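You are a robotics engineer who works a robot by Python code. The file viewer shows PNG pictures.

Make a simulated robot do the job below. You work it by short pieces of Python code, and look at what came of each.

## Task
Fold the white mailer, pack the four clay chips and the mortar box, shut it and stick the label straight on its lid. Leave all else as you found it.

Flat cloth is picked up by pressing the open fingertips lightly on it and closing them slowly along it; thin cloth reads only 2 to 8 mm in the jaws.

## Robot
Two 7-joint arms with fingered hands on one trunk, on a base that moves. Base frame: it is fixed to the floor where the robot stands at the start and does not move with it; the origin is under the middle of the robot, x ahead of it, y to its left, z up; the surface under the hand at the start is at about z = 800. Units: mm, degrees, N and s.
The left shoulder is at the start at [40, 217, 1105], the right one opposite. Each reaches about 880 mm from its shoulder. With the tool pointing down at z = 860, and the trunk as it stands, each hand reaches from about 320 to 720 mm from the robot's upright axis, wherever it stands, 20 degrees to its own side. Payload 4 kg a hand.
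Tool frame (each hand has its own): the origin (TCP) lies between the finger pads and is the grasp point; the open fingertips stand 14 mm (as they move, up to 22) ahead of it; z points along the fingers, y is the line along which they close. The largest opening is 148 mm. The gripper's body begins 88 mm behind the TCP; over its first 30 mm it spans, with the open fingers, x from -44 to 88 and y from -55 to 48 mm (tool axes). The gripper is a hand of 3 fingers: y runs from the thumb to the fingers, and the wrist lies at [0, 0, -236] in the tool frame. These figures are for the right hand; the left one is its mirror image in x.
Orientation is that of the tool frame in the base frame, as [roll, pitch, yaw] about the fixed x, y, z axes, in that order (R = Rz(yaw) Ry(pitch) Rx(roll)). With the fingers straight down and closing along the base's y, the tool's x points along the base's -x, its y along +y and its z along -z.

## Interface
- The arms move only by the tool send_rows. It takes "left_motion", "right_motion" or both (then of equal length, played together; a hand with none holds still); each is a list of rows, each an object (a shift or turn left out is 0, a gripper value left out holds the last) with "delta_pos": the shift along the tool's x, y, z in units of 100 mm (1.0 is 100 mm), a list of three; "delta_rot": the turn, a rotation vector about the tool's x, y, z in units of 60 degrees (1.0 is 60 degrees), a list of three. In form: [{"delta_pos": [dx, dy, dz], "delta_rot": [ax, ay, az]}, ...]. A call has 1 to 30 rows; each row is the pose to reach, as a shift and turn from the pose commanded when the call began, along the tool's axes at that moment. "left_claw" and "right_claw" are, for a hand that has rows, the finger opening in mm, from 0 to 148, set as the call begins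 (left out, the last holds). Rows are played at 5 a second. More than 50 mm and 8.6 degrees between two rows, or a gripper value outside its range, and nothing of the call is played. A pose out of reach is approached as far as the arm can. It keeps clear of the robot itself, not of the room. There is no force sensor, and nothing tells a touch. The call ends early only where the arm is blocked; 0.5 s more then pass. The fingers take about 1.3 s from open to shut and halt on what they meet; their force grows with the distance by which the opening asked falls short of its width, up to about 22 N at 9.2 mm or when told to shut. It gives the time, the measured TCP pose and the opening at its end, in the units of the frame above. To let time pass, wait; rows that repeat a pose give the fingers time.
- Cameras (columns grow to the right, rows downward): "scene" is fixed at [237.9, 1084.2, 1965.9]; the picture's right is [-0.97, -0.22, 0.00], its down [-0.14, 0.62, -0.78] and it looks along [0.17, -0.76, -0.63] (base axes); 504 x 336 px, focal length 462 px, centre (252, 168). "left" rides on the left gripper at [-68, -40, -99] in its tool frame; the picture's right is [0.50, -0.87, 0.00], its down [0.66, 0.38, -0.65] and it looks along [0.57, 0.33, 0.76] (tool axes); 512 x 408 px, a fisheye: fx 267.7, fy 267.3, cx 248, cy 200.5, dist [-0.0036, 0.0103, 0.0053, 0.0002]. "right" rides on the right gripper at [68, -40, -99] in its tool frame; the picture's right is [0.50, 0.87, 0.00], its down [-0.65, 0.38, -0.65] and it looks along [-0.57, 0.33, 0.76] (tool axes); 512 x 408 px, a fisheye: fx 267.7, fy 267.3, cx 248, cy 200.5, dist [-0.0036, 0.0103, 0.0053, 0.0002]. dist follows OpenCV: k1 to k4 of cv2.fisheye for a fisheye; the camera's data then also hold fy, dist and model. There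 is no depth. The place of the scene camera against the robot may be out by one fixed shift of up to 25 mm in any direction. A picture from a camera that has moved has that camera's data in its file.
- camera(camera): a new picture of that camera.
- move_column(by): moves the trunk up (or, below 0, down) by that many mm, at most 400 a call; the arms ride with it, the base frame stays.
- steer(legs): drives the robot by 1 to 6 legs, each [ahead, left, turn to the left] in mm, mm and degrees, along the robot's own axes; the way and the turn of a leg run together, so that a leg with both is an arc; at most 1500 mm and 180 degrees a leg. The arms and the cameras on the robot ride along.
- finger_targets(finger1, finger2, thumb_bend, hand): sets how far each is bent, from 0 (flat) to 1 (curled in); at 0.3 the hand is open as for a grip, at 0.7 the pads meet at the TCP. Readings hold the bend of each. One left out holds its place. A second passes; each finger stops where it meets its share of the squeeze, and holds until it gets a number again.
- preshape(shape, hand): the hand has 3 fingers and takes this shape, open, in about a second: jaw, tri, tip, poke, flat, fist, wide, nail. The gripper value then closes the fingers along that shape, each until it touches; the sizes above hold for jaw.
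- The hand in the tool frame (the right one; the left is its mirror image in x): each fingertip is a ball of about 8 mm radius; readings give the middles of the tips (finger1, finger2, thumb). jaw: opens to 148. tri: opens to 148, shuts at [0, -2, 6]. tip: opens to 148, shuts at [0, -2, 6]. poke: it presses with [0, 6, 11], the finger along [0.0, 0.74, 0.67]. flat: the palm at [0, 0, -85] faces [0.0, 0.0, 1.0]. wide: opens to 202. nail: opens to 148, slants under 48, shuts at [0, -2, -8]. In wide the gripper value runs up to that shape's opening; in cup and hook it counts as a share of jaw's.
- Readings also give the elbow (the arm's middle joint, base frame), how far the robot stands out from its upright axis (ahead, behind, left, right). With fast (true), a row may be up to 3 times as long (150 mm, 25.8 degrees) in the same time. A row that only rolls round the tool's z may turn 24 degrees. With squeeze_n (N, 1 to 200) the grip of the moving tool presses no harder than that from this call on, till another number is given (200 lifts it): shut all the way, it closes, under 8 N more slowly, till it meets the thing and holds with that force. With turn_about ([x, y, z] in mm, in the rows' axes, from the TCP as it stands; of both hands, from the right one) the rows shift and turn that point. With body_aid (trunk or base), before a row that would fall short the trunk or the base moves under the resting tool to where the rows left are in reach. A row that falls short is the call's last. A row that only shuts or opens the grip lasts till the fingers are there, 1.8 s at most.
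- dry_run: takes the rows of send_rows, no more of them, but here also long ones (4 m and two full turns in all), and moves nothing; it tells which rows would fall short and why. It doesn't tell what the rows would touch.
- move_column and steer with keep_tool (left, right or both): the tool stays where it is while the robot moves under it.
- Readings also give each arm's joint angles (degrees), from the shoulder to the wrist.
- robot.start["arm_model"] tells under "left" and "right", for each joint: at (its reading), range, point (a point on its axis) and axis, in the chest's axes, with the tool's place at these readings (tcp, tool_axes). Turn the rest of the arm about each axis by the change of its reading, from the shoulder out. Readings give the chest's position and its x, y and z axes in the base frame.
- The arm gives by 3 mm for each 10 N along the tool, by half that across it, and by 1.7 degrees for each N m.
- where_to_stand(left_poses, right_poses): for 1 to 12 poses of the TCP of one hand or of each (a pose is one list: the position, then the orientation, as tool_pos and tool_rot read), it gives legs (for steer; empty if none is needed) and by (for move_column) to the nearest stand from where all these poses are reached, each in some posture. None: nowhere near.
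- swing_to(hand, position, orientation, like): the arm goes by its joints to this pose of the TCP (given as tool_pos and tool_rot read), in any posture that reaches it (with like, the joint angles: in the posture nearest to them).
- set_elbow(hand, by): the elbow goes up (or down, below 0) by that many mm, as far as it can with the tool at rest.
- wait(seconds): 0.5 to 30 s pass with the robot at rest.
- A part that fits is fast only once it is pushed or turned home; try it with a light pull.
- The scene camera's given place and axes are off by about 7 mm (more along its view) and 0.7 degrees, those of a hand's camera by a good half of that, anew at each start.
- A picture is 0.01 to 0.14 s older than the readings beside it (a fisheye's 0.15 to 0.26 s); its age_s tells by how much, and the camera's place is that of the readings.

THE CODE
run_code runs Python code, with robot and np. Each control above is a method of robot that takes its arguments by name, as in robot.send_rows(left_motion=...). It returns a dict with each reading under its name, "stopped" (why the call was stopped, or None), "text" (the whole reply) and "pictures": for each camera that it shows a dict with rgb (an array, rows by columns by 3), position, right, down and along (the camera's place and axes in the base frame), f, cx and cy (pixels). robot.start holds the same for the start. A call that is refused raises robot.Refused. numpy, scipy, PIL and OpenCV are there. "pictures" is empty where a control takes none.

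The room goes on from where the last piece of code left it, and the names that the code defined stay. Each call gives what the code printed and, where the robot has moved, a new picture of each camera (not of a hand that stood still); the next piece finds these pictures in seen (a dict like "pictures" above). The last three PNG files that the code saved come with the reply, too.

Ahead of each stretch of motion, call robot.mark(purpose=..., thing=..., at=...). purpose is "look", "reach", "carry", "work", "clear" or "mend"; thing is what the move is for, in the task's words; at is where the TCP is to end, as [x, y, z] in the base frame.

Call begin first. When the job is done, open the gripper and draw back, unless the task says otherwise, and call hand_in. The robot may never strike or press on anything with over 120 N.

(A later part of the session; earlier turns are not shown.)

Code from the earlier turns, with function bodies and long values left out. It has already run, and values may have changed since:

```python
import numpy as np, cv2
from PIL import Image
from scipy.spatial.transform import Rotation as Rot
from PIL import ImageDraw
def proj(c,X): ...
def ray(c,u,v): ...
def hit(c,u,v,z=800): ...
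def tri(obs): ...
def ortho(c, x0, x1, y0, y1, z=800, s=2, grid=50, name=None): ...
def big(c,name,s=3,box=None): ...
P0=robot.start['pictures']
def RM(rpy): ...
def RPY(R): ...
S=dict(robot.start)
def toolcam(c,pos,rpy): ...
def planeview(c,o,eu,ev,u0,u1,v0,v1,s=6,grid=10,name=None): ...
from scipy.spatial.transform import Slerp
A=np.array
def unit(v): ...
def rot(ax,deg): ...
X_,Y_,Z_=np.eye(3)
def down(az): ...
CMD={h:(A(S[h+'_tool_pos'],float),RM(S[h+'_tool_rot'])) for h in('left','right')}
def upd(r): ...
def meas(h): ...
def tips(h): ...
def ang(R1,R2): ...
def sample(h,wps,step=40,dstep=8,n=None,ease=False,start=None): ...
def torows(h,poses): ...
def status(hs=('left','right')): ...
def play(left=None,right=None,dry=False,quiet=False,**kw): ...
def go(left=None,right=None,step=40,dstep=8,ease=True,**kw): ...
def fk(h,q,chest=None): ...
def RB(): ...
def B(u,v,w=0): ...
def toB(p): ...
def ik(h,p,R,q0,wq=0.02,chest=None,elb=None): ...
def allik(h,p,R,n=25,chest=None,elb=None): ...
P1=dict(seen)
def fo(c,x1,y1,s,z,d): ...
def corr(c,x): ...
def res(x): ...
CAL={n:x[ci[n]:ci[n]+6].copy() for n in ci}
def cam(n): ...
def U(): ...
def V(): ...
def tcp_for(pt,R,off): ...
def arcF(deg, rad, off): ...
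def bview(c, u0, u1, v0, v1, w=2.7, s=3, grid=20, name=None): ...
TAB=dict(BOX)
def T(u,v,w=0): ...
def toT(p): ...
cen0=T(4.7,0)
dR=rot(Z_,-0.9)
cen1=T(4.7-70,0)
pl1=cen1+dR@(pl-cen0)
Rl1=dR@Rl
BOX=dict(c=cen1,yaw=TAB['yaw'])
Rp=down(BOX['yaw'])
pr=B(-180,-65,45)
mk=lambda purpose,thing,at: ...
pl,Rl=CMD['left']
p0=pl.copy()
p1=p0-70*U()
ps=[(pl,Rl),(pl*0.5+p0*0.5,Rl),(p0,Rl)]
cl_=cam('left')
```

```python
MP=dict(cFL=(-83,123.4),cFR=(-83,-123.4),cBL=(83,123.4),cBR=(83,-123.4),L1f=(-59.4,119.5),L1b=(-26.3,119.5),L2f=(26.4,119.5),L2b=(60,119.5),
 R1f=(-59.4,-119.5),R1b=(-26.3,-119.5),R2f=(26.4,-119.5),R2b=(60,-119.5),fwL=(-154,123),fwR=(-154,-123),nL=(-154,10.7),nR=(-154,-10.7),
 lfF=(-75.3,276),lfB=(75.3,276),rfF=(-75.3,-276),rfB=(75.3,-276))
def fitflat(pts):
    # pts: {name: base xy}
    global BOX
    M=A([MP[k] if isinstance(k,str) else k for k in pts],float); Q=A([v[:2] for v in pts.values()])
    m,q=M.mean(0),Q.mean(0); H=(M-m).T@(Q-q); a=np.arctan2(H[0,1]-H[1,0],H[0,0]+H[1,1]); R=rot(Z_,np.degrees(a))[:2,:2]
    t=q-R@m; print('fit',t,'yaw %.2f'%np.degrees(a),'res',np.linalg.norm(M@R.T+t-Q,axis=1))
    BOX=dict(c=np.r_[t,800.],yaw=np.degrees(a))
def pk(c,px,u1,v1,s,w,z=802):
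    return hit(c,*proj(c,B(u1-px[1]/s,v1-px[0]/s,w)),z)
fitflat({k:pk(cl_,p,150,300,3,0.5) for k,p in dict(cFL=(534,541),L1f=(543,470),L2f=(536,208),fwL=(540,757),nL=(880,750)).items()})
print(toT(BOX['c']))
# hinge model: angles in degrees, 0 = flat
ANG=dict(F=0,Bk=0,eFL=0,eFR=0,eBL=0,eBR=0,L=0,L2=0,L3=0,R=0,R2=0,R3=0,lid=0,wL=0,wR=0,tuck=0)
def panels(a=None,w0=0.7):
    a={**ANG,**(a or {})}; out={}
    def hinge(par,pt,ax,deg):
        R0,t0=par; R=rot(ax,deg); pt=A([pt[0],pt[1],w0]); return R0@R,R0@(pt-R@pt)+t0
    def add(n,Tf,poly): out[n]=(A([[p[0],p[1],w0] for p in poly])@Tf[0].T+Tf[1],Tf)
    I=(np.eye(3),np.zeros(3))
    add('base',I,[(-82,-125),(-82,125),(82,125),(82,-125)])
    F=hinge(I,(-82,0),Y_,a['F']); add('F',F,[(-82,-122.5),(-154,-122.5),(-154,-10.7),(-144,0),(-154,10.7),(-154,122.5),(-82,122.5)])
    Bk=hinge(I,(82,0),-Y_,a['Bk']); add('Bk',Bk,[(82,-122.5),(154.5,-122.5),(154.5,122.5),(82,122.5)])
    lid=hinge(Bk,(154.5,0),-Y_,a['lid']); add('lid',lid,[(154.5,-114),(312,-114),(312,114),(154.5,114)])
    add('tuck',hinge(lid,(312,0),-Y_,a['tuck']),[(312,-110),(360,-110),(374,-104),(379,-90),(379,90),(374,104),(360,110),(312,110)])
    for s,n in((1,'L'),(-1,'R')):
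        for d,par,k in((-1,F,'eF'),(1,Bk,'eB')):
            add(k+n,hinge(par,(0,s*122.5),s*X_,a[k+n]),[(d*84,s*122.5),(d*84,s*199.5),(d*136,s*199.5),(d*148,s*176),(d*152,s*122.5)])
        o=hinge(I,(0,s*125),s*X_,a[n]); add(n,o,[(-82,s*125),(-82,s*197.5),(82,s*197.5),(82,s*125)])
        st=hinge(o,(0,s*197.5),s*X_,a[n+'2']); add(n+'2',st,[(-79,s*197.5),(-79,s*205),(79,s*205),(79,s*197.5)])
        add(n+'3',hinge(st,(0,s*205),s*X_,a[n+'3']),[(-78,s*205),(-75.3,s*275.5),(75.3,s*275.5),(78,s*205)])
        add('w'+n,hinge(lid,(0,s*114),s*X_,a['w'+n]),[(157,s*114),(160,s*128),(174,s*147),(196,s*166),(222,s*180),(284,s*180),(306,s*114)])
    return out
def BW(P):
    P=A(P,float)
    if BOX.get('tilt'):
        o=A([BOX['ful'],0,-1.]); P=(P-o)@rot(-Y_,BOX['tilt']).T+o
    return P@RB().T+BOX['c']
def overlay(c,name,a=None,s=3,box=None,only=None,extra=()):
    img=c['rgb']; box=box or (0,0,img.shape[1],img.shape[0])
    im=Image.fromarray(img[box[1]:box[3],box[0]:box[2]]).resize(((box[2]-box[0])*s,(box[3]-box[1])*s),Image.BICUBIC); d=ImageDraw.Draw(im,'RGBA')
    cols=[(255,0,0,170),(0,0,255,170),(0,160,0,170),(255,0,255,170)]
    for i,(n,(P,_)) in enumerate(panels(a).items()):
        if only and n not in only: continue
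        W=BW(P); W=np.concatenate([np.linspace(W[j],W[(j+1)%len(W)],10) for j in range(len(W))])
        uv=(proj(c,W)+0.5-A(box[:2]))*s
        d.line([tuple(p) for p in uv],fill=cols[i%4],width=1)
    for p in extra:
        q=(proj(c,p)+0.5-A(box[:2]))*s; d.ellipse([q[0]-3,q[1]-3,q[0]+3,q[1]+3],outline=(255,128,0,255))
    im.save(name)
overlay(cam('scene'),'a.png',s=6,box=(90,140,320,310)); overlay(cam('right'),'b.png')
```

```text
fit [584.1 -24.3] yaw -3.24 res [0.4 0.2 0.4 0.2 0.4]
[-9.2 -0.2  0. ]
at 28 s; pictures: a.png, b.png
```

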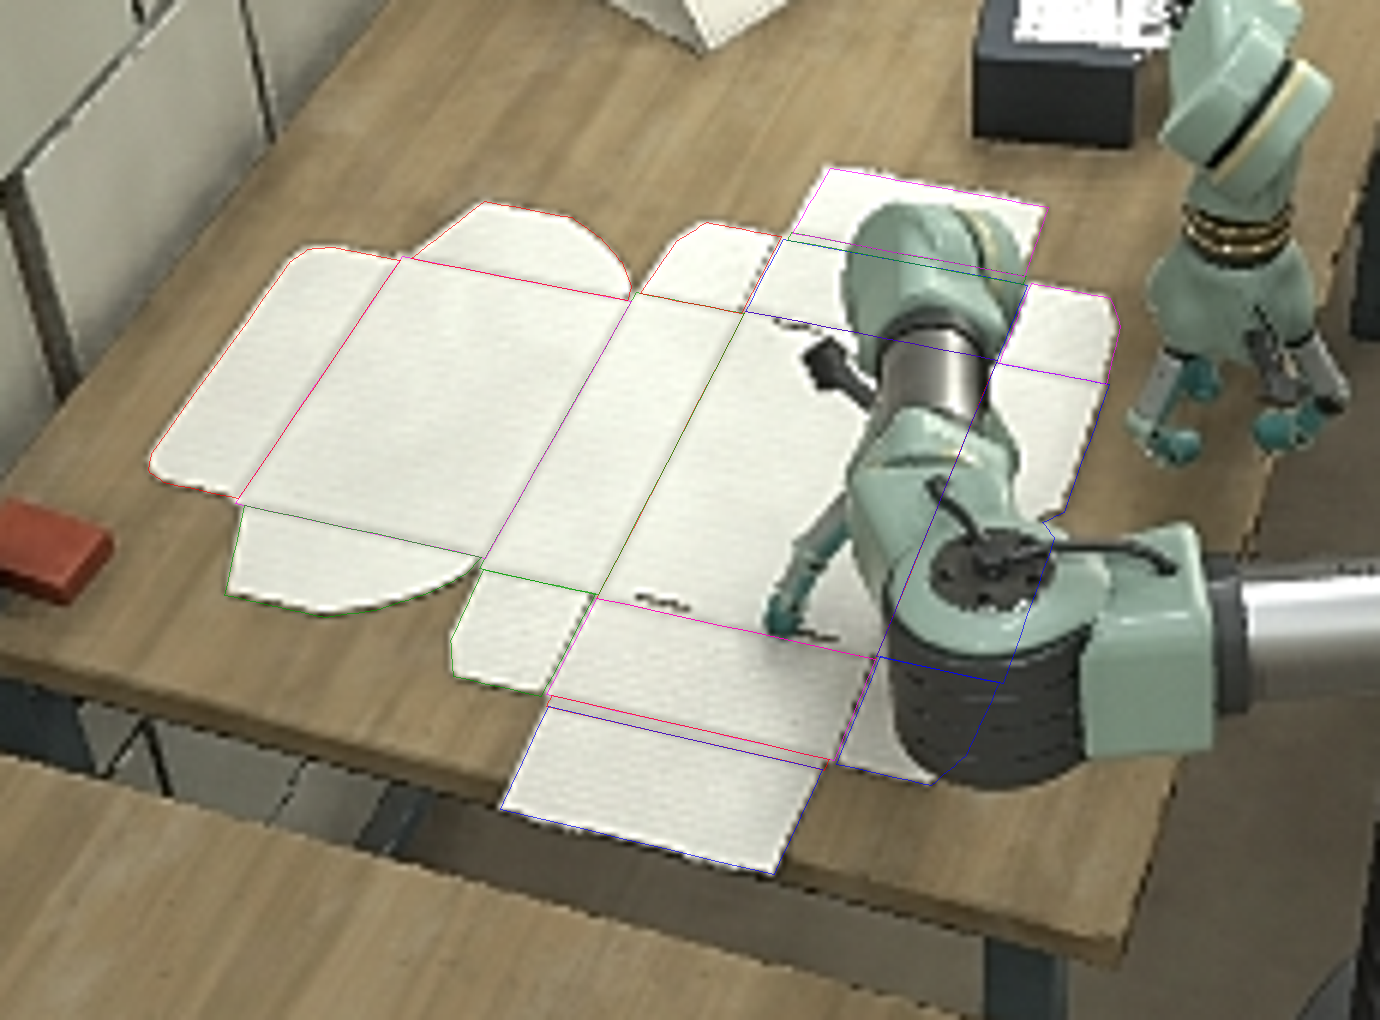

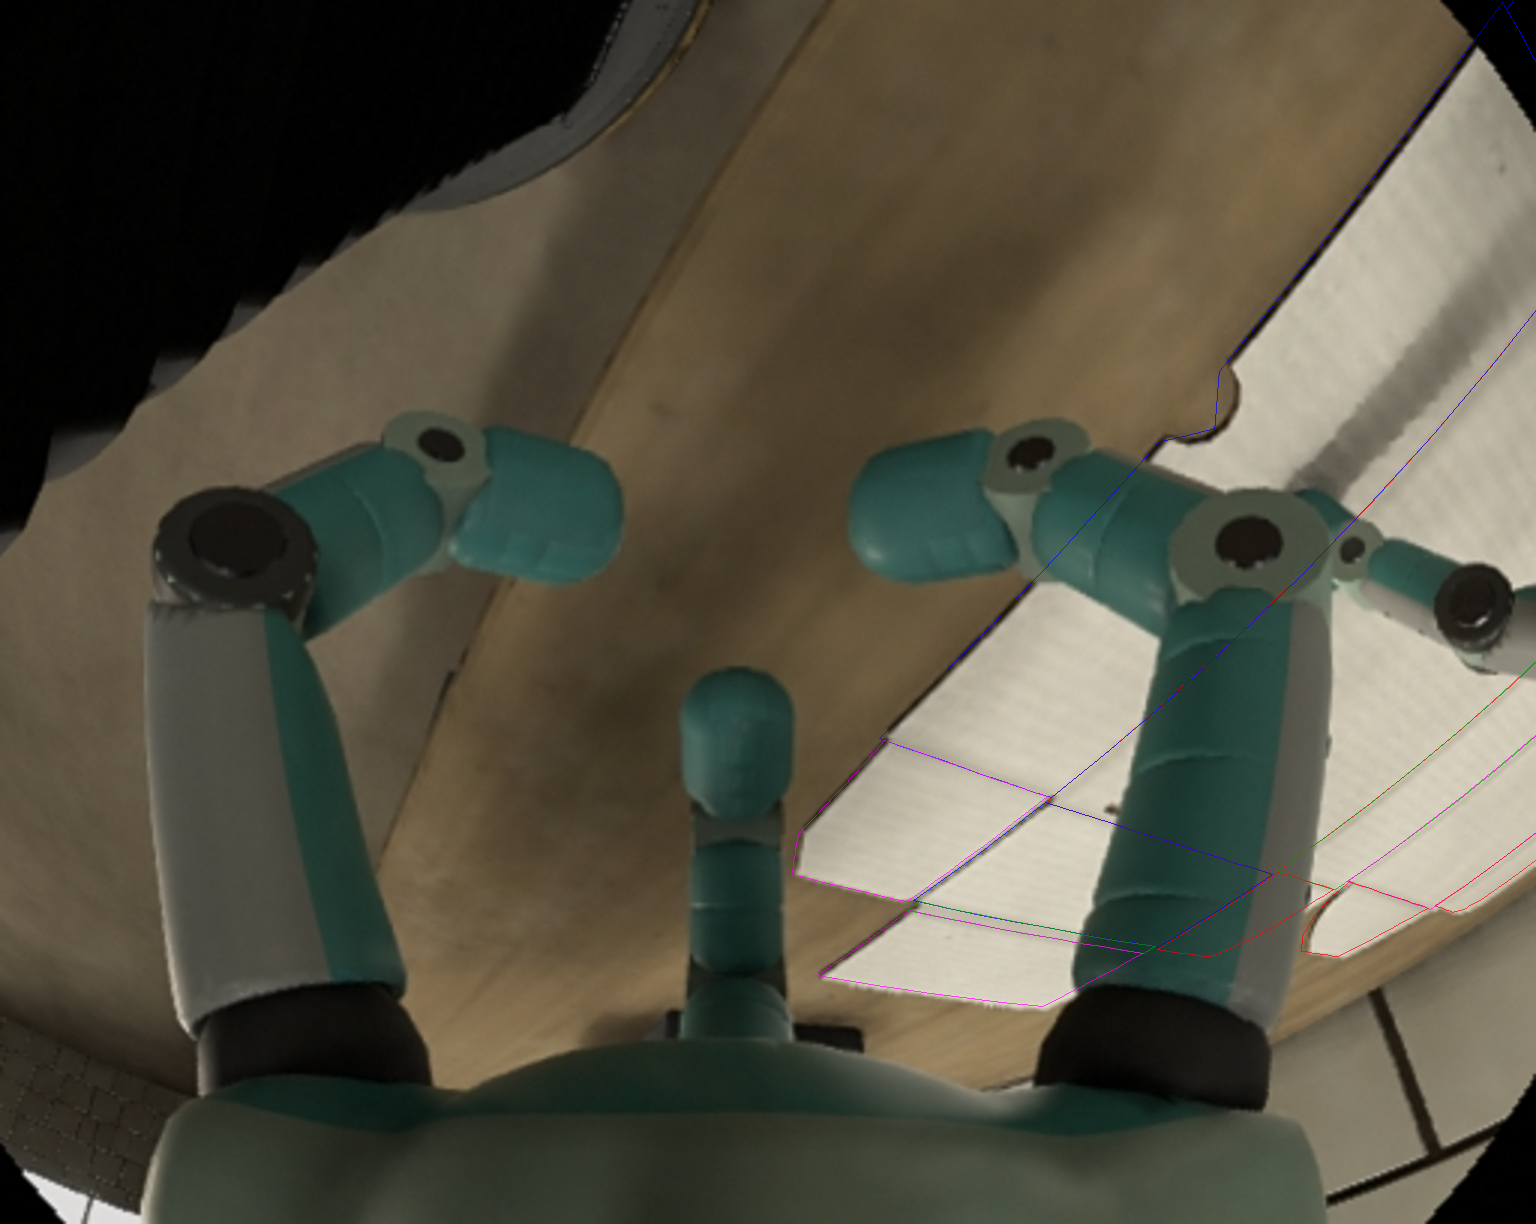

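```python
s_=cam('scene'); print('dispenser base',hit(s_,252.3,162.5,799),hit(s_,279,164,799))
def lean(R,az,deg):
    # tilt the tool so that the side at azimuth az goes down
    return rot([-np.sin(np.radians(az)),np.cos(np.radians(az)),0],deg)@R
f_far=A([-71,41,6.])
Rl=lean(down(80),20,3.5); Rr=lean(down(56),-4,3.5)
tl=lambda u,w: (tcp_for(B(u,225,w),Rl,f_far),Rl)
tr=lambda u,w: (tcp_for(B(u,-222,w),Rr,f_far),Rr)
for h,(p,R) in(('left',tl(92,8)),('right',tr(92,8))):
    F=A([[71,41,6],[-71,41,6],[0,-82,6.]])@R.T+p; print(h,p,F,toB(F))
L=[(CMD['left'][0]+A([15,12,30]),CMD['left'][1]),tl(88,40),tl(92,22),tl(92,5)]
Rw=[(tr(40,60)[0]+A([-40,40,0]),down(40)),tr(88,40),tr(92,22),tr(92,5)]
go(left=L,right=Rw,step=25,dry=True)
```

```text
dispenser base [ 555.8 -358.9  799. ] [ 448.  -373.1  799. ]
left [612.1 167.3 819. ] [[549.  219.9 815.5]
 [688.6 195.2 808. ]
 [597.6  86.4 815.5]] [[-48.8 241.8  15.5]
 [ 92.  225.    8. ]
 [  7.2 111.3  15.5]]
right [ 582.1 -245.4  819. ] [[ 545.9 -171.7  815.5]
 [ 663.4 -251.1  808. ]
 [ 535.9 -313.4  815.5]] [[ -29.8 -149.4   15.5]
 [  92.  -222.     8. ]
 [ -31.7 -291.4   15.5]]
right hand would fall short: row 8, 9, 10, 11, 12, 13, 14, 15 (row 8: joint 7 at its end (1 is at the shoulder); short by 4.0 mm and 1.0 degrees; another posture of the arm reaches the last pose; with body_aid the robot looks for a place from which the rows are in reach)
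left fingertips at the last pose, as now bent (base frame): [[689.0, 196.0, 807.0], [547.0, 221.0, 815.0], [597.0, 86.0, 815.0]]
right fingertips at the last pose, as now bent (base frame): [[571.0, -221.0, 825.0], [610.0, -247.0, 822.0], [567.0, -269.0, 825.0]]
at 28 s; pictures: scene
```

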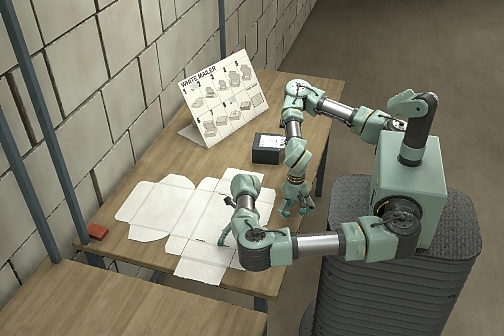

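```python
Rr=lean(down(-64),-4,3.5); f_farR=A([71,41,6.])
tr=lambda u,w: (tcp_for(B(u,-222,w),Rr,f_farR),Rr)
p,R=tr(92,8); F=A([[71,41,6],[-71,41,6],[0,-82,6.]])@R.T+p; print(toB(F))
L=[(CMD['left'][0]+A([15,12,30]),CMD['left'][1]),tl(88,40),tl(92,22),tl(92,5)]
Rw=[(tr(40,60)[0]+A([-40,40,0]),down(-48)),tr(88,40),tr(92,22),tr(92,5)]
r=go(left=L,right=Rw,step=25,dry=True)
if 'every row' in r['text']:
    mk('reach','white mailer (rear edges of its side flaps)',Rw[-1][0])
    L1=sample('left',L[:3],n=12,ease=True)+[tl(92,13),tl(92,8),tl(92,5)]
    R1=sample('right',Rw[:3],n=12,ease=True)+[tr(92,13),tr(92,8),tr(92,5)]
    r=play(left=L1,right=R1,right_claw=148)
    print(toB(tips('left')),toB(tips('right')))
    overlay(cam('left'),'a.png',s=2); overlay(cam('right'),'b.png',s=2)
```

```text
[[  92.  -222.     8. ]
 [ -31.7 -291.4   15.5]
 [ -29.8 -149.4   15.5]]
every row is in reach
left fingertips at the last pose, as now bent (base frame): [[689.0, 196.0, 807.0], [547.0, 221.0, 815.0], [597.0, 86.0, 815.0]]
right fingertips at the last pose, as now bent (base frame): [[610.0, -248.0, 822.0], [567.0, -269.0, 825.0], [570.0, -220.0, 825.0]]
["left joints allow a turn about the tool's z of: [80.0, -280.0]", "right joints allow a turn about the tool's z of: [300.0, -60.0]"]
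left pos [612.1 168.7 816.9] err [0.  1.4 0.9] angerr 0.3 open 147.7 bend [0.3, 0.3, 0.3] q [89.4, 22.2, -99.7, 62.5, -113.6, 99.0, -90.5] elb [385.4, 329.5, 1097.5]
right pos [ 581.7 -244.1  815.5] err [-0.4  1.3 -0.5] angerr 0.3 open 147.1 bend [0.3, 0.3, 0.3] q [94.2, 33.1, -108.5, 73.8, -107.5, 92.7, -104.9] elb [364.0, -390.6, 1120.5]
[[ 92.1 226.8   6.5]
 [-49.9 242.8  13.8]
 [  7.6 112.6  13.8]] [[  92.3 -221.5    6. ]
 [ -32.3 -290.2   11.9]
 [ -30.1 -147.9   12. ]]
at 31 s; pictures: scene, right, left, a.png, b.png
```

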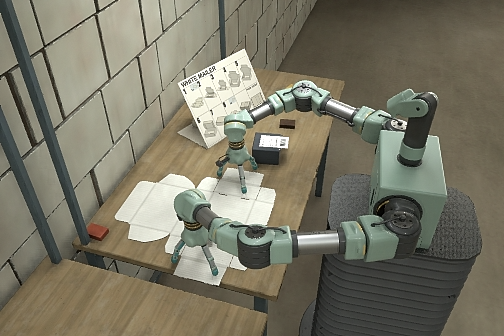

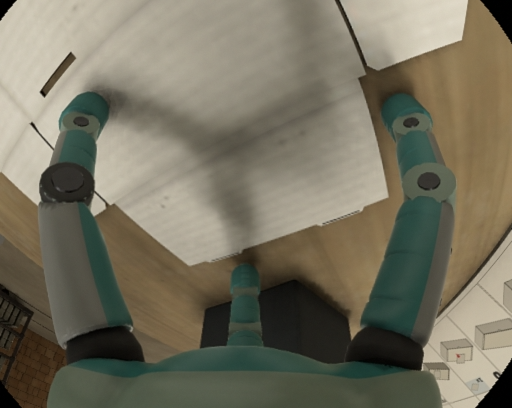

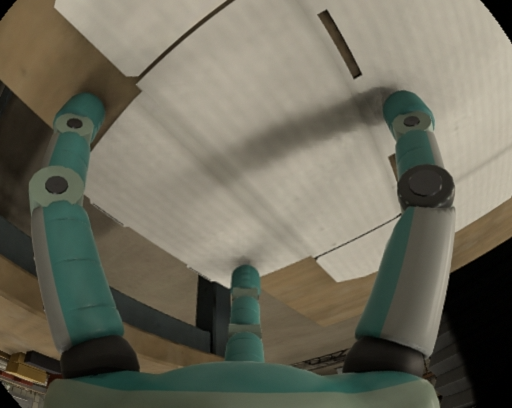

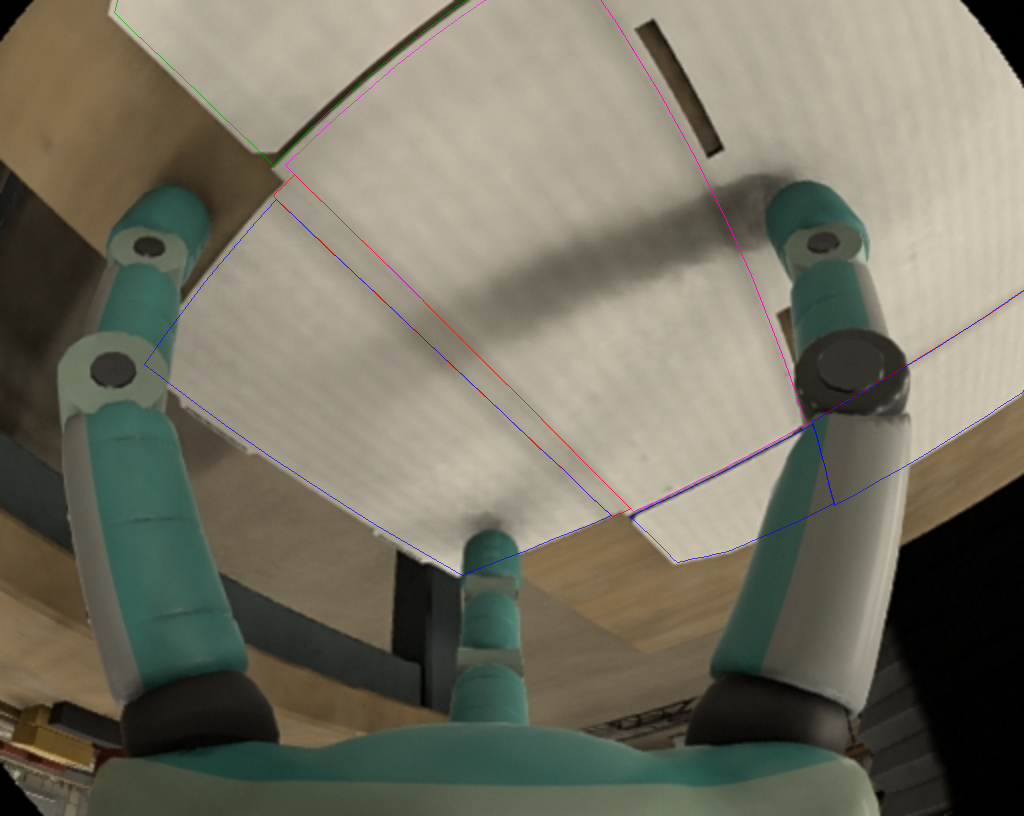

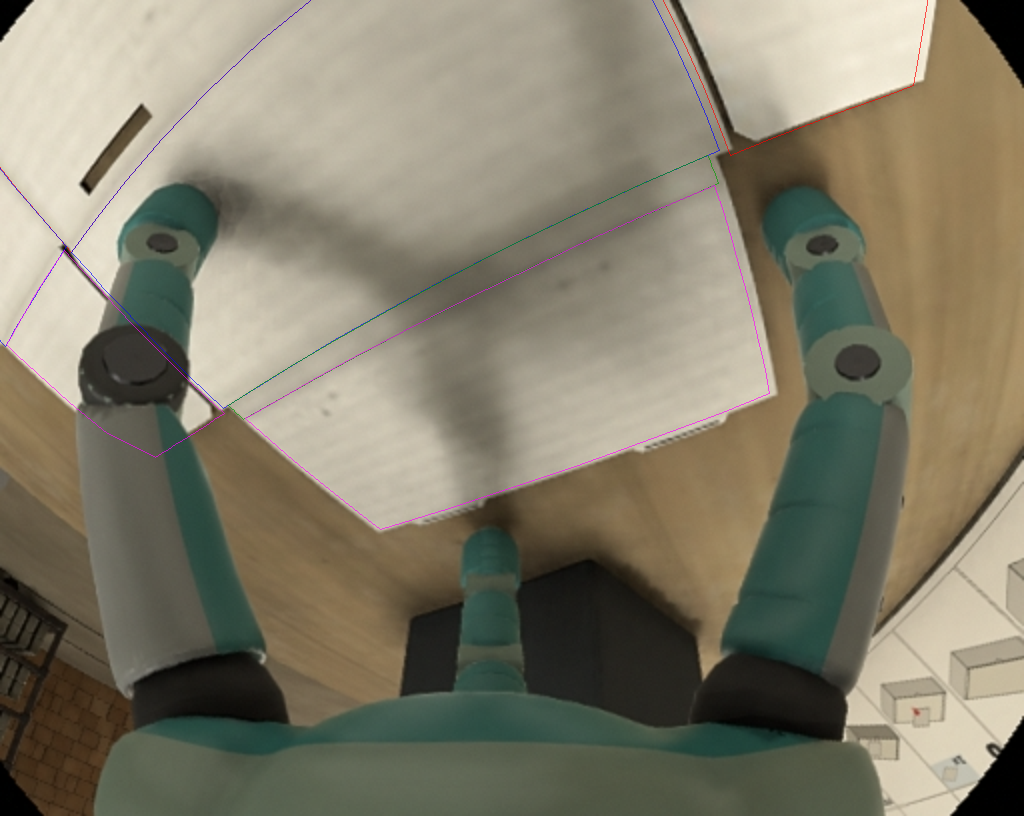

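```python
vL=toT(B(92,225))[1]; vR=toT(B(92,-222))[1]
L=[tl(88,3.5),(tcp_for(T(-17,vL,3.5),Rl,f_far),Rl)]
Rw=[tr(88,3),(tcp_for(T(-17,vR,3),Rr,f_farR),Rr)]
mk('work','white mailer (draw it over the table edge)',Rw[-1][0]-125*U())
fr_=[0.04,0.11,0.22,0.38,0.56,0.74,0.9,1]
r=play(left=[L[0]]+[(L[0][0]+(L[1][0]-L[0][0])*f,Rl) for f in fr_],right=[Rw[0]]+[(Rw[0][0]+(Rw[1][0]-Rw[0][0])*f,Rr) for f in fr_])
print(toT(tips('left')),toT(tips('right')))
BOX=dict(c=T(-17-83,0),yaw=TAB['yaw'])
overlay(cam('left'),'a.png',s=2); overlay(cam('right'),'b.png',s=2)
```

```text
["left joints allow a turn about the tool's z of: [100.0, -270.0]", "right joints allow a turn about the tool's z of: [290.0, -90.0]"]
left pos [517.2 174.1 816.4] err [-0.8 -0.8  1.9] angerr 0.5 open 147.7 bend [0.3, 0.3, 0.3] q [89.6, 34.5, -98.9, 93.4, -117.8, 97.6, -71.0] elb [358.6, 400.9, 1102.0]
right pos [ 479.7 -236.6  815.9] err [2.3 0.4 1.9] angerr 1.0 open 147.0 bend [0.3, 0.3, 0.3] q [95.6, 44.5, -108.4, 104.1, -114.3, 90.5, -84.4] elb [317.1, -452.0, 1124.9]
[[ -17.5  226.5    6.5]
 [-159.9  239.2   13. ]
 [ -99.3  110.3   13.1]] [[ -14.4 -219.9    6.6]
 [-136.8 -291.8   11.7]
 [-137.9 -148.8   12.9]]
at 34 s; pictures: scene, right, left, a.png, b.png
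```

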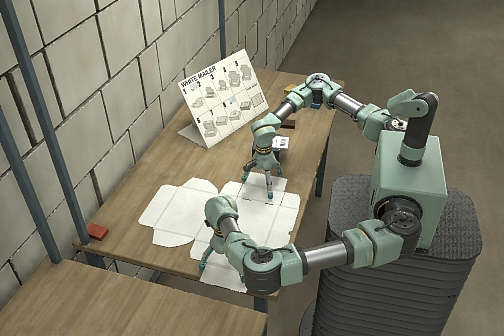

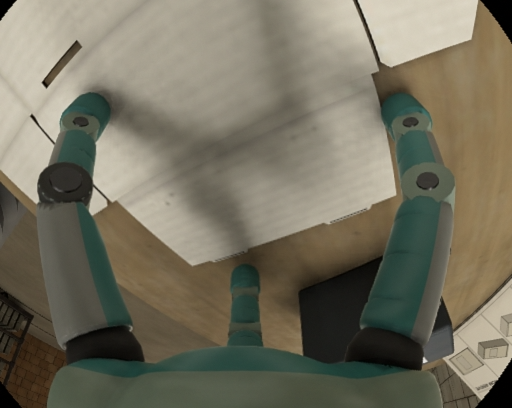

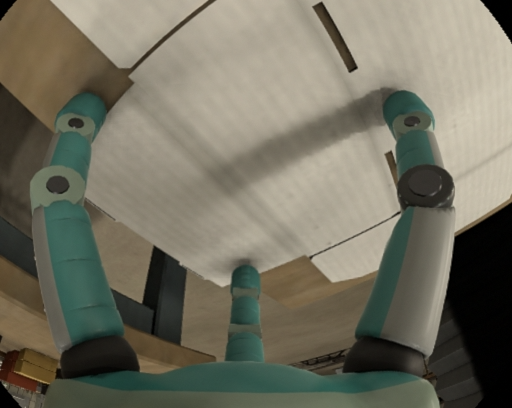

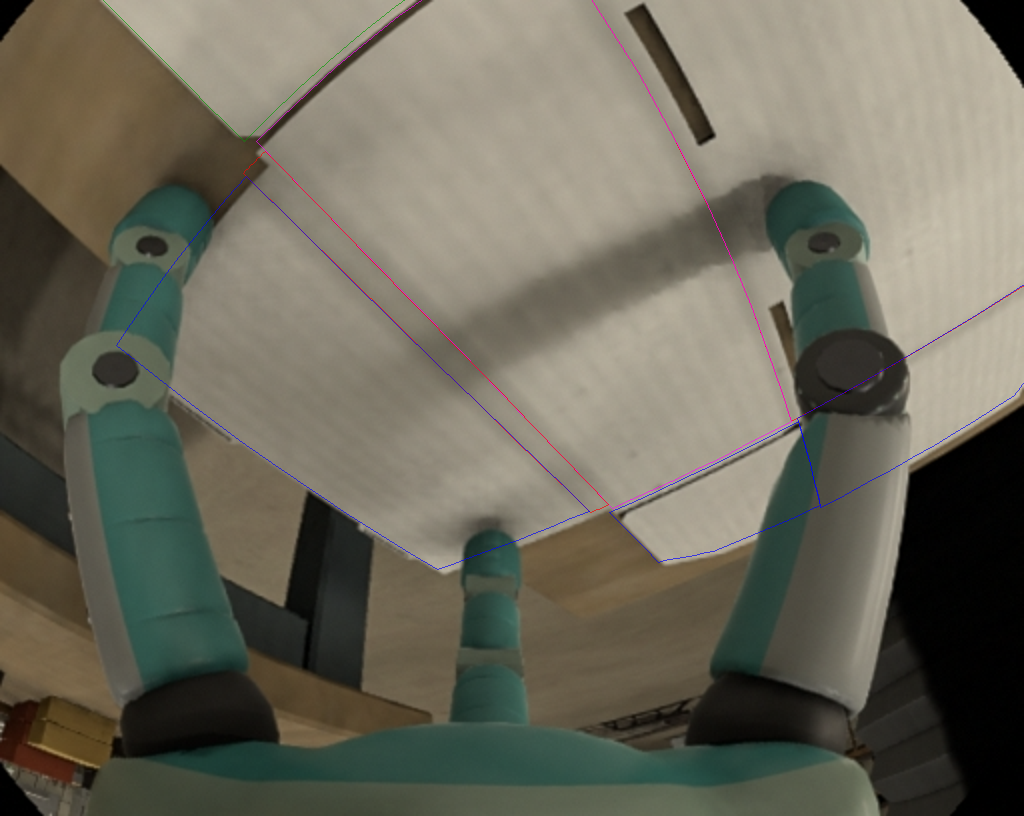

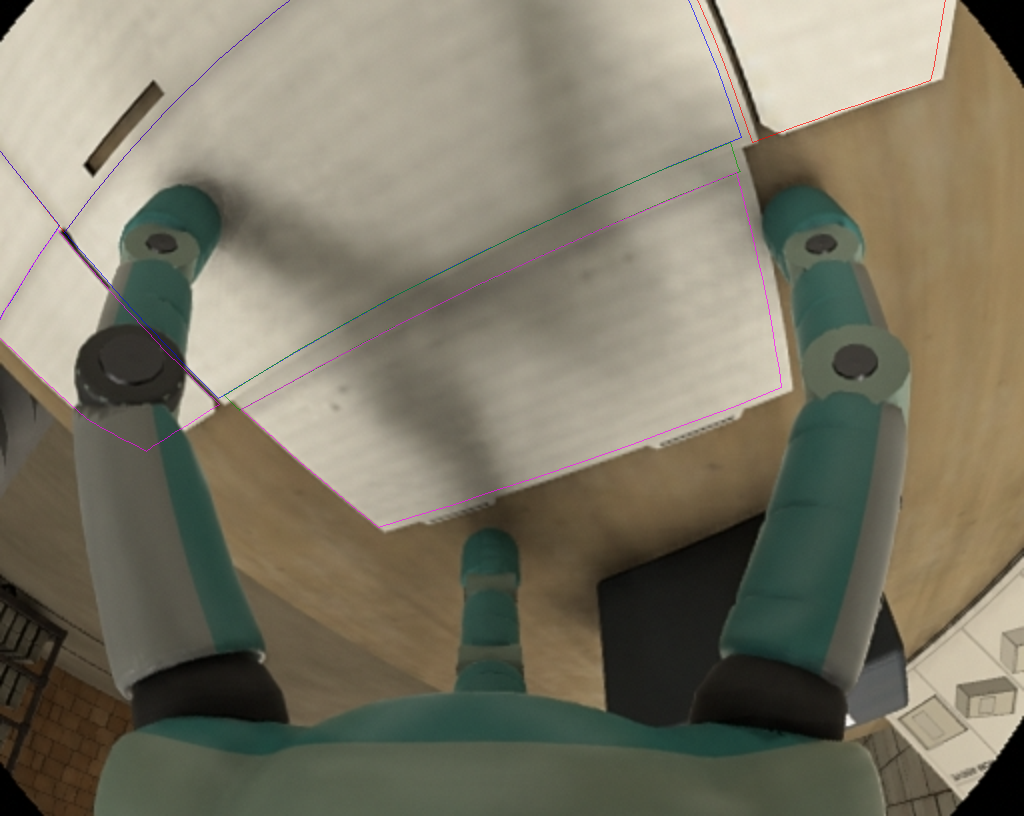

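```python
def steer(legs,keep=None):
    b0=A(S['robot x, y, heading'],float)
    r=upd(robot.steer(legs=legs,**({'keep_tool':keep} if keep else {})))
    b1=A(S['robot x, y, heading'],float); dR=rot(Z_,b1[2]-b0[2]) if abs(b1[2]-b0[2])>1e-9 else np.eye(3)
    for h in CMD:
        if keep in(h,'both'): continue
        p,R=CMD[h]; CMD[h]=(dR@(p-np.r_[b0[:2],0])+np.r_[b1[:2],0],dR@R)
    print('base',b1,r['stopped']); status(); return r
r=steer([[-124.6,10,0]])
print(toT(tips('left')),toT(tips('right')))
BOX=dict(c=T(-225,0),yaw=TAB['yaw'])
cl_=cam('left'); cr_=cam('right')
bview(cl_,-170,170,-40,300,w=2,name='a.png'); bview(cr_,-170,170,-320,20,w=2,name='b.png')
```

```text
base [-126.9   10.     0.4] None
left pos [389.  185.4 817. ] err [-0.2 -3.   2.5] angerr 0.3 open 147.8 bend [0.3, 0.3, 0.3] q [89.5, 34.4, -99.0, 93.2, -117.8, 97.7, -71.0] elb [230.2, 409.1, 1097.9]
right pos [ 350.8 -225.4  814.7] err [-1.4 -1.6  0.7] angerr 1.1 open 147.0 bend [0.3, 0.3, 0.3] q [95.7, 44.6, -108.5, 104.2, -114.3, 90.6, -84.3] elb [193.7, -443.1, 1125.9]
[[-146.3  227.8    7. ]
 [-288.7  239.9   13.7]
 [-227.7  111.3   13.7]] [[-143.7 -218.6    5.4]
 [-265.8 -291.2   10.5]
 [-267.6 -148.2   11.7]]
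at 36 s; pictures: scene, right, left, a.png, b.png
```

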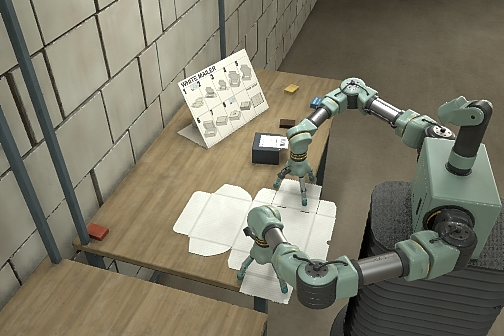

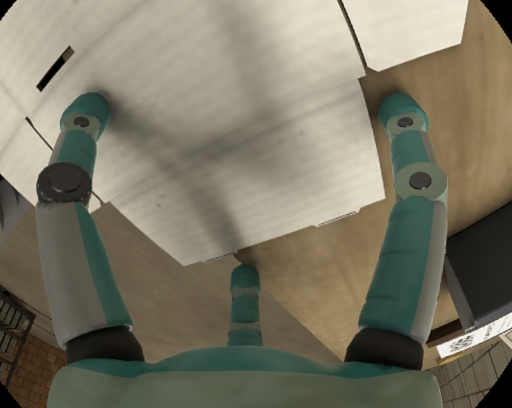

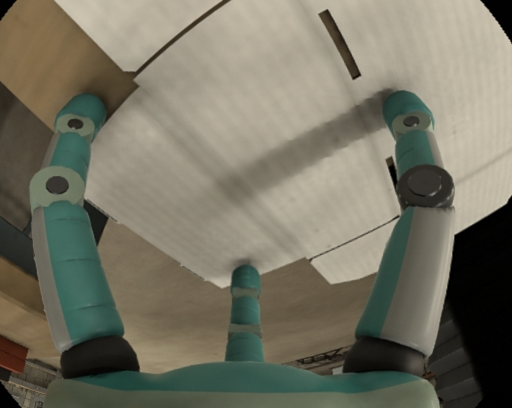

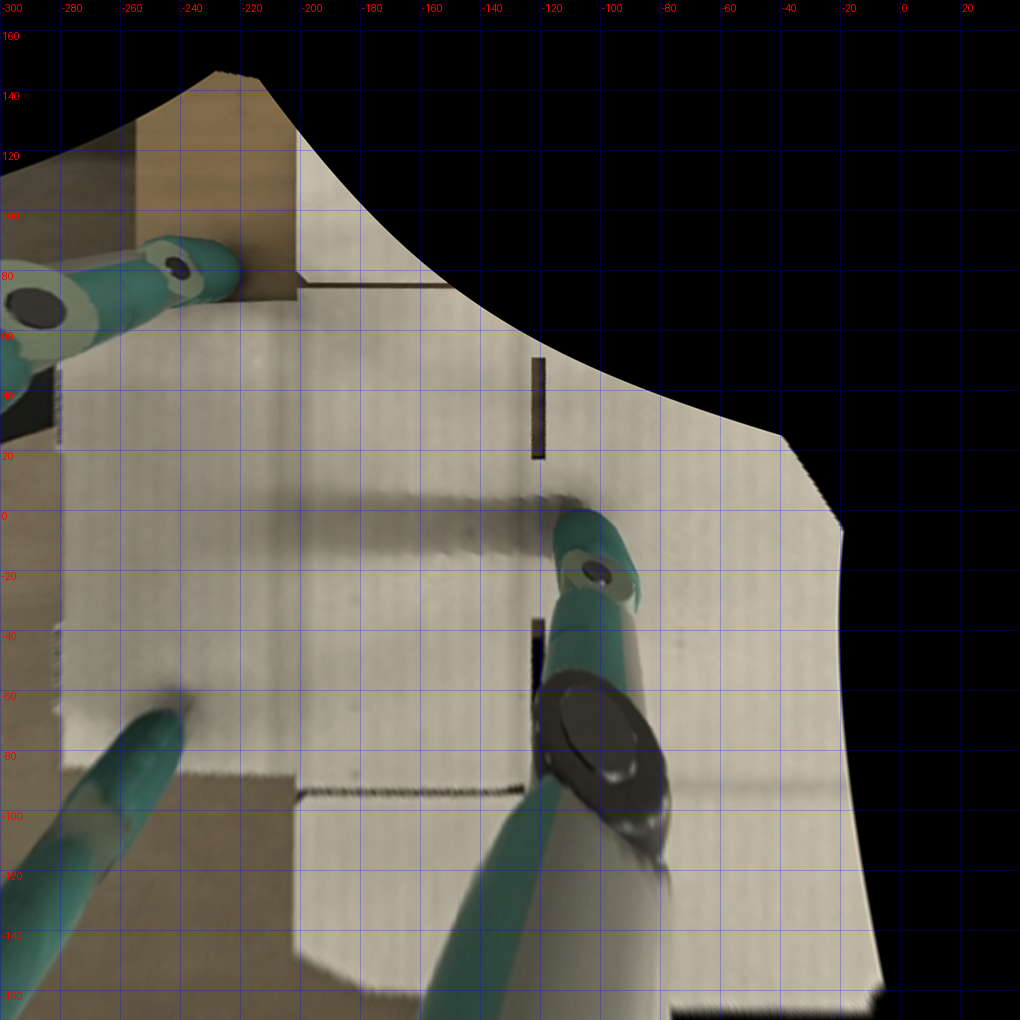

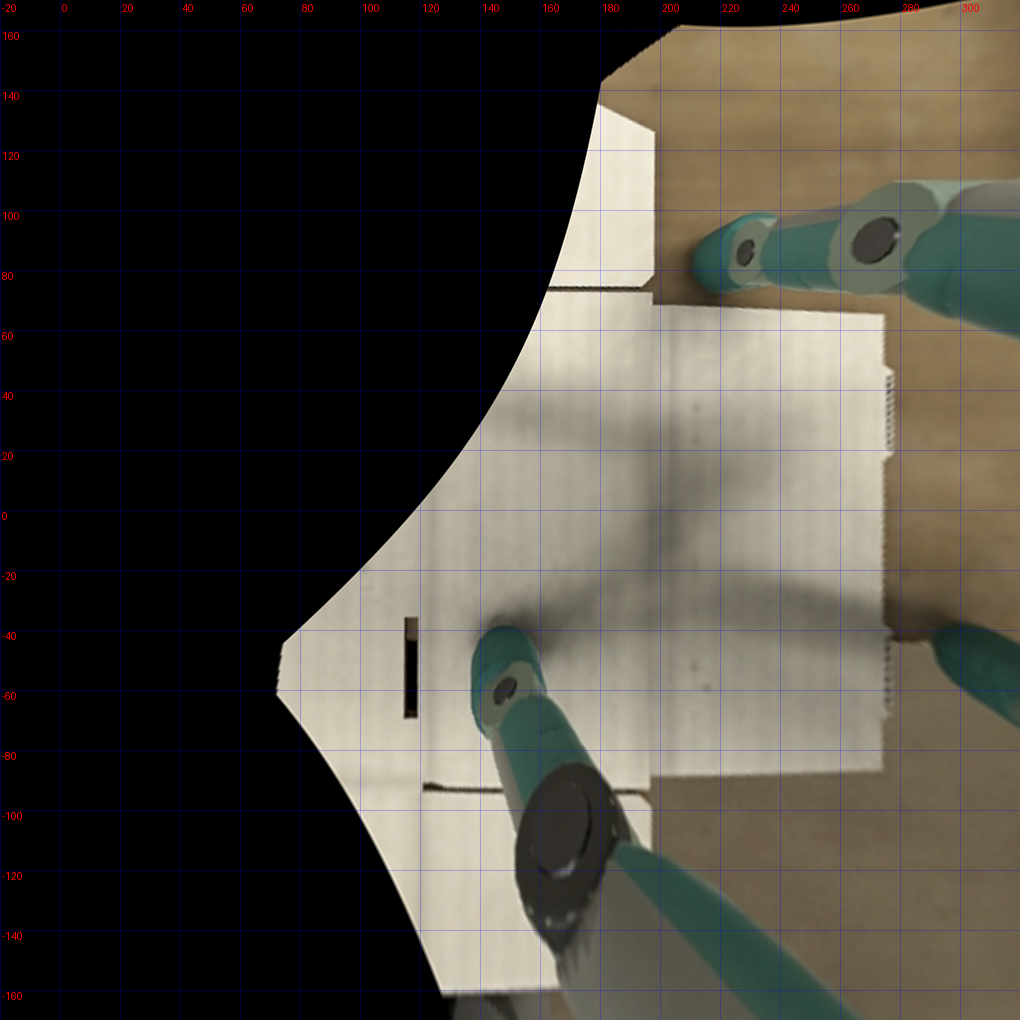

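```python
BOX=dict(c=T(-234.3,1.8),yaw=TAB['yaw']); FUL=-34
FD={'right':dict(f1=A([.866,.5,0]),f2=A([-.866,.5,0]),th=A([0,-1.,0])),'left':dict(f1=A([-.866,.5,0]),f2=A([.866,.5,0]),th=A([0,-1.,0]))}
def orient(h,f,z,b):
    # tool z along z (box axes), finger f lying toward b (box axes)
    z=unit(z); b=A(b,float); b=unit(b-(b@z)*z); d=unit(FD[h][f])
    Mt=np.stack([d,np.cross(Z_,d),Z_],1); Mw=np.stack([b,np.cross(z,b),z],1)
    return RB()@Mw@Mt.T
def fpose(h,f,r,pt,z,b,tz=6):
    R=orient(h,f,z,b); return (B(*pt)-R@(unit(FD[h][f])*r+Z_*tz),R)
def lidpose(deg,v=-140,Rr=160,off=9,f='f2'):
    a=np.radians(deg); k=min(deg/100,1)
    z=unit(A([.42,.75,-.5])*(1-k)+A([.3,.78,-.55])*k)
    bb=np.radians(deg*0.85)
    return fpose('right',f,42,(82+Rr*np.cos(a)+off*np.sin(a),v,1+Rr*np.sin(a)-off*np.cos(a)),z,(np.sin(bb),0,-np.cos(bb)))
def iktrace(h,poses,every=1):
    q=A(S[h+'_joint angles'],float)
    for i,(p,R) in enumerate(poses):
        q,e,pts=ik(h,p,R,q,0.05)
        if i%every==0 or i==len(poses)-1: print(i,'e%.1f'%e,q,'elb',pts[3],'wr',toB(pts[5]))
pre=lidpose(8,v=-215)
path=sample('right',[(CMD['right'][0]+A([10,0,40]),CMD['right'][1]),pre]+[lidpose(a) for a in range(8,110,10)],step=45,dstep=12)
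print(len(path)); iktrace('right',path,2); play(right=path,dry=True)
```

```text
17
0 e0.0 [  99.4   42.8 -107.8   99.4 -110.4   94.7  -90.5] elb [ 196.8 -432.  1145.8] wr [  34.8 -219.7  289.2]
2 e0.0 [  90.3   48.2  -96.9   89.8 -103.4   74.5 -100.3] elb [ 177.4 -457.5 1105.6] wr [  66.9 -287.8  273.4]
4 e0.1 [  76.5   46.7  -81.7   72.2  -85.8   58.4 -123.4] elb [ 177.7 -450.1 1048.5] wr [ 108.8 -346.8  223.6]
6 e0.0 [  67.9   36.7  -67.8   52.3  -72.    57.1 -148.6] elb [ 203.  -400.6 1002.2] wr [ 147.4 -350.8  172.7]
8 e0.0 [  70.2   36.2  -70.4   61.9  -76.9   51.4 -144. ] elb [ 208.4 -397.6 1012. ] wr [ 139.3 -299.8  198.7]
10 e0.0 [  73.4   42.5  -71.7   76.3  -82.2   51.1 -153.6] elb [ 191.1 -430.6 1034.5] wr [ 107.2 -298.1  245.8]
12 e0.0 [  75.2   49.3  -72.2   90.8  -86.5   50.7 -164.9] elb [ 165.6 -463.1 1050.4] wr [  61.7 -301.   276.9]
14 e8.5 [  84.    58.3  -84.4  109.1  -90.5   41.4 -169. ] elb [ 128.5 -500.1 1088.2] wr [  -8.3 -301.4  293.9]
16 e11.4 [ 120.7   60.  -136.2  126.2  -90.8   11.1 -169. ] elb [  95.3 -511.1 1191.8] wr [ -86.8 -309.6  280. ]
right hand would fall short: row 15, 16, 17 (row 15: joint 7 at its end (1 is at the shoulder); short by 13.0 mm and 4.0 degrees; another posture of the arm reaches the last pose; with body_aid the robot looks for a place from which the rows are in reach)
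right fingertips at the last pose, as now bent (base frame): [[311.0, -83.0, 999.0], [424.0, -163.0, 967.0], [309.0, -166.0, 883.0]]
at 36 s; pictures: scene
```

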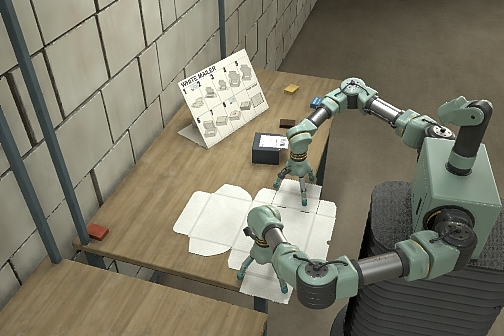

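```python
pre=lidpose(8,v=-215,f='f1')
path=sample('right',[(CMD['right'][0]+A([10,0,40]),CMD['right'][1]),pre]+[lidpose(a,f='f1') for a in range(8,110,10)],step=45,dstep=12)
print(len(path)); iktrace('right',path,2); play(right=path,dry=True)
FING={'jaw148':[(35,-88),(67,-45),(78.8,-14),(82,6)],'jaw75':[(35,-88),(66,-44),(54,-13),(45,6)],'nail40':[(35,-88),(62,-42),(47.6,-12.6),(28,-8)],
      'shut':[(35,-88),(50,-37),(24,-8),(8,6)],'flat':[(35,-88),(36,-35),(37,-2),(38,15)]}
def handspheres(h,p,R,shape='jaw75'):
    out=[]
    for f,d in FD[h].items():
        sh=shape[f] if isinstance(shape,dict) else shape
        J=[unit(d)*r+Z_*z for r,z in FING[sh]]
        for i in range(3):
            for t in(0,.25,.5,.75): out.append((f+str(i),J[i]+(J[i+1]-J[i])*t,(10.5,9.5,8.5)[i]))
        out.append((f+'tip',J[3],8.5))
    for a in range(0,360,30): out.append(('palm',A([36*np.cos(np.radians(a)),36*np.sin(np.radians(a)),-100]),15))
    out+=[('palm',A([0,0,-110.]),25),('body',A([0,0,-135.]),42),('body',A([0,0,-175.]),38),('wrist',A([0,0,-215.]),48),('wrist',A([0,0,-260.]),52)]
    sx=1 if h=='right' else -1
    out+=[('cam',A([sx*74,-43,-108.]),20),('cam',A([sx*55,-32,-125.]),12)]
    return [(n,R@c+p,r) for n,c,r in out]
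def polydist(P,x):
    n=unit(np.cross(P[1]-P[0],P[2]-P[0])); 
    if not np.all(np.isfinite(n)): n=unit(np.cross(P[1]-P[0],P[-1]-P[0]))
    e1=unit(P[1]-P[0]); e2=np.cross(n,e1); Q=np.stack([(P-P[0])@e1,(P-P[0])@e2],1).astype(np.float32); d=x-P[0]
    s=cv2.pointPolygonTest(Q,(float(d@e1),float(d@e2)),True)
    return np.hypot(d@n,max(-s,0))
def clear(h,pose,shape='jaw75',a=None,lim=6,other=None,table=True):
    sp=handspheres(h,*pose,shape); res={}
    for n,(P,_) in panels(a).items():
        W=BW(P)
        for m,c,r in sp:
            d=polydist(W,c)-r-0.9
            if d<lim and d<res.get((m,n),1e9): res[(m,n)]=d
    for m,c,r in sp:
        t=toT(c)
        if table and t[0]>-270-r and t[1]<257+r and c[2]-r-798.8<lim: res[(m,'table')]=min(res.get((m,'table'),1e9),c[2]-r-798.8)
        for m2,c2,r2 in (other or []):
            d=np.linalg.norm(c-c2)-r-r2
            if d<lim+10 and d<res.get((m,'o_'+m2),1e9): res[(m,'o_'+m2)]=d
    return ' '.join('%s/%s:%.0f'%(*k,v) for k,v in sorted(res.items(),key=lambda kv:kv[1]))
Rh=down(BOX['yaw']+90); hold=(B(-30,62,18.5),Rh)
lo=handspheres('left',*hold)
for a in(10,30,50,70,90,100,105):
    print(a,'R:',clear('right',lidpose(a,f='f1'),a=dict(Bk=a),other=lo),'| L:',clear('left',hold,a=dict(Bk=a)))
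```

```text
22
0 e0.0 [  99.4   42.7 -107.8   99.1 -110.1   95.   -90.4] elb [ 197.3 -431.4 1145.8] wr [  35.8 -219.5  289.1]
2 e0.0 [  93.4   42.9 -101.    82.8  -99.4   93.1  -87.7] elb [ 199.4 -431.6 1119.5] wr [  92.3 -268.4  281.5]
4 e0.0 [ 87.5  41.9 -94.3  68.2 -89.8  90.7 -82.2] elb [ 203.3 -426.4 1092.9] wr [ 129.7 -316.2  263.2]
6 e0.0 [ 81.7  40.5 -87.3  56.7 -81.   86.1 -72.9] elb [ 206.2 -419.1 1066.5] wr [ 148.7 -354.8  237.2]
8 e0.0 [ 76.2  39.3 -80.2  50.1 -73.   77.3 -58.9] elb [ 205.6 -413.5 1041.2] wr [ 153.1 -377.3  207.6]
10 e0.0 [ 71.1  38.6 -73.9  49.  -66.4  63.  -39.9] elb [ 201.6 -410.2 1017.6] wr [ 149.  -379.6  179.1]
12 e0.0 [ 70.4  34.9 -74.8  55.3 -67.7  50.  -23.3] elb [ 212.2 -390.2 1009.5] wr [ 147.5 -312.   172.7]
14 e0.0 [ 74.6  39.7 -76.7  68.6 -73.8  48.3 -29.2] elb [ 202.6 -415.6 1035. ] wr [ 126.2 -298.5  222.7]
16 e0.0 [ 77.6  46.3 -77.6  83.2 -79.5  47.6 -39.4] elb [ 180.6 -448.5 1055.6] wr [  87.1 -298.9  262.2]
18 e0.0 [ 79.3  53.5 -78.1  98.1 -84.5  46.9 -51.1] elb [ 150.  -481.  1069.5] wr [  35.  -304.1  286.9]
20 e0.0 [ 79.   62.  -78.7 114.2 -89.3  44.7 -63.9] elb [ 107.3 -513.6 1076. ] wr [ -32.3 -313.7  291.1]
21 e0.0 [ 77.4  66.6 -79.7 122.5 -93.1  41.7 -69.3] elb [  81.6 -528.5 1075.5] wr [ -71.4 -318.8  280.6]
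every row is in reach
right fingertips at the last pose, as now bent (base frame): [[424.0, -163.0, 967.0], [309.0, -166.0, 883.0], [311.0, -83.0, 998.0]]
10 R: f11/wR:-7 f12/wR:-2 f1tip/wR:2 | L: f1tip/base:2 f2tip/base:2 thtip/base:2 f1tip/table:5 thtip/table:5
30 R: f11/wR:-10 f12/wR:-4 f1tip/wR:2 | L: f1tip/base:2 f2tip/base:2 thtip/base:2 f1tip/table:5 thtip/table:5
50 R: f11/wR:-9 f12/wR:-3 f1tip/wR:2 | L: f1tip/base:2 f2tip/base:2 thtip/base:2 f1tip/table:5 thtip/table:5
70 R: f11/wR:-4 f12/wR:0 f1tip/wR:2 | L: f1tip/base:2 f2tip/base:2 thtip/base:2 f1tip/table:5 thtip/table:5
90 R: f1tip/wR:2 f10/wR:3 f12/wR:3 f11/wR:4 | L: f1tip/base:2 f2tip/base:2 thtip/base:2 f1tip/table:5 thtip/table:5
100 R: f1tip/wR:3 f12/wR:4 | L: cam/lid:-5 f1tip/base:2 f2tip/base:2 thtip/base:2 f1tip/table:5 thtip/table:5
105 R: f1tip/wR:3 f12/wR:4 | L: cam/lid:-17 wrist/tuck:-17 f1tip/base:2 f2tip/base:2 thtip/base:2 wrist/lid:5 f1tip/table:5 thtip/table:5
at 36 s; pictures: scene
```

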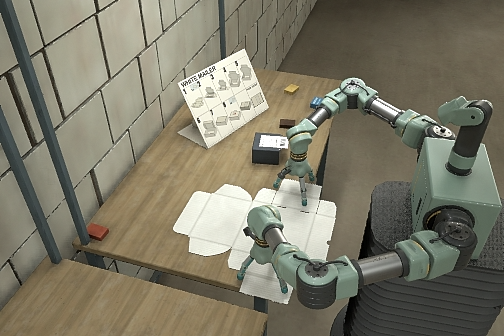

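```python
def lidpose(deg,v=-140,Rr=160,off=9,f='f1'):
    a=np.radians(deg); k=min(deg/100,1); psi=np.radians(29*(1-k)-38*k)
    e=A([np.cos(a),0,np.sin(a)]); n=A([-np.sin(a),0,np.cos(a)])
    z=-0.46*n+0.888*(np.cos(psi)*Y_+np.sin(psi)*e)
    return fpose('right',f,42,A([82,v,1])+Rr*e-off*n,z,-n)
pre=lidpose(7,v=-228)
hl=lambda w,u=-30,v=62:(B(u,v,w),Rh)
L1=sample('left',[(CMD['left'][0]+A([0,-5,20]),CMD['left'][1]),hl(42),hl(28)],n=12,ease=True)+[hl(21),hl(17),hl(14.5)]
R1=sample('right',[(CMD['right'][0]+A([10,0,40]),CMD['right'][1]),(pre[0]+A([-25,-10,35]),Slerp([0,1],Rot.from_matrix([CMD['right'][1],pre[1]]))(0.88).as_matrix()),pre],n=20,ease=True)
for i in range(0,20,2): print(i,clear('right',R1[i],'jaw148' if i<5 else 'jaw75',lim=10),'cam',(R1[i][0]+R1[i][1]@A([74,-43,-108])))
r=play(left=L1,right=R1,dry=True)
```

```text
0  cam [ 410.7 -152.7  939.2]
2  cam [ 446.1 -172.8  965.5]
4  cam [ 485.  -204.5  970.6]
6  cam [ 518.2 -238.   971.3]
8  cam [ 545.  -271.8  967.8]
10  cam [ 565.5 -304.   960.4]
12  cam [ 579.9 -333.   949.9]
14  cam [ 588.8 -357.2  937.1]
16  cam [ 593.1 -375.5  923. ]
18 f11/table:8 f1tip/table:8 f12/table:8 cam [ 592.5 -376.2  876.5]
every row is in reach
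left fingertips at the last pose, as now bent (base frame): [[409.0, 92.0, 810.0], [267.0, 104.0, 811.0], [329.0, -25.0, 809.0]]
right fingertips at the last pose, as now bent (base frame): [[577.0, -272.0, 781.0], [528.0, -187.0, 884.0], [651.0, -257.0, 902.0]]
at 36 s; pictures: scene
```

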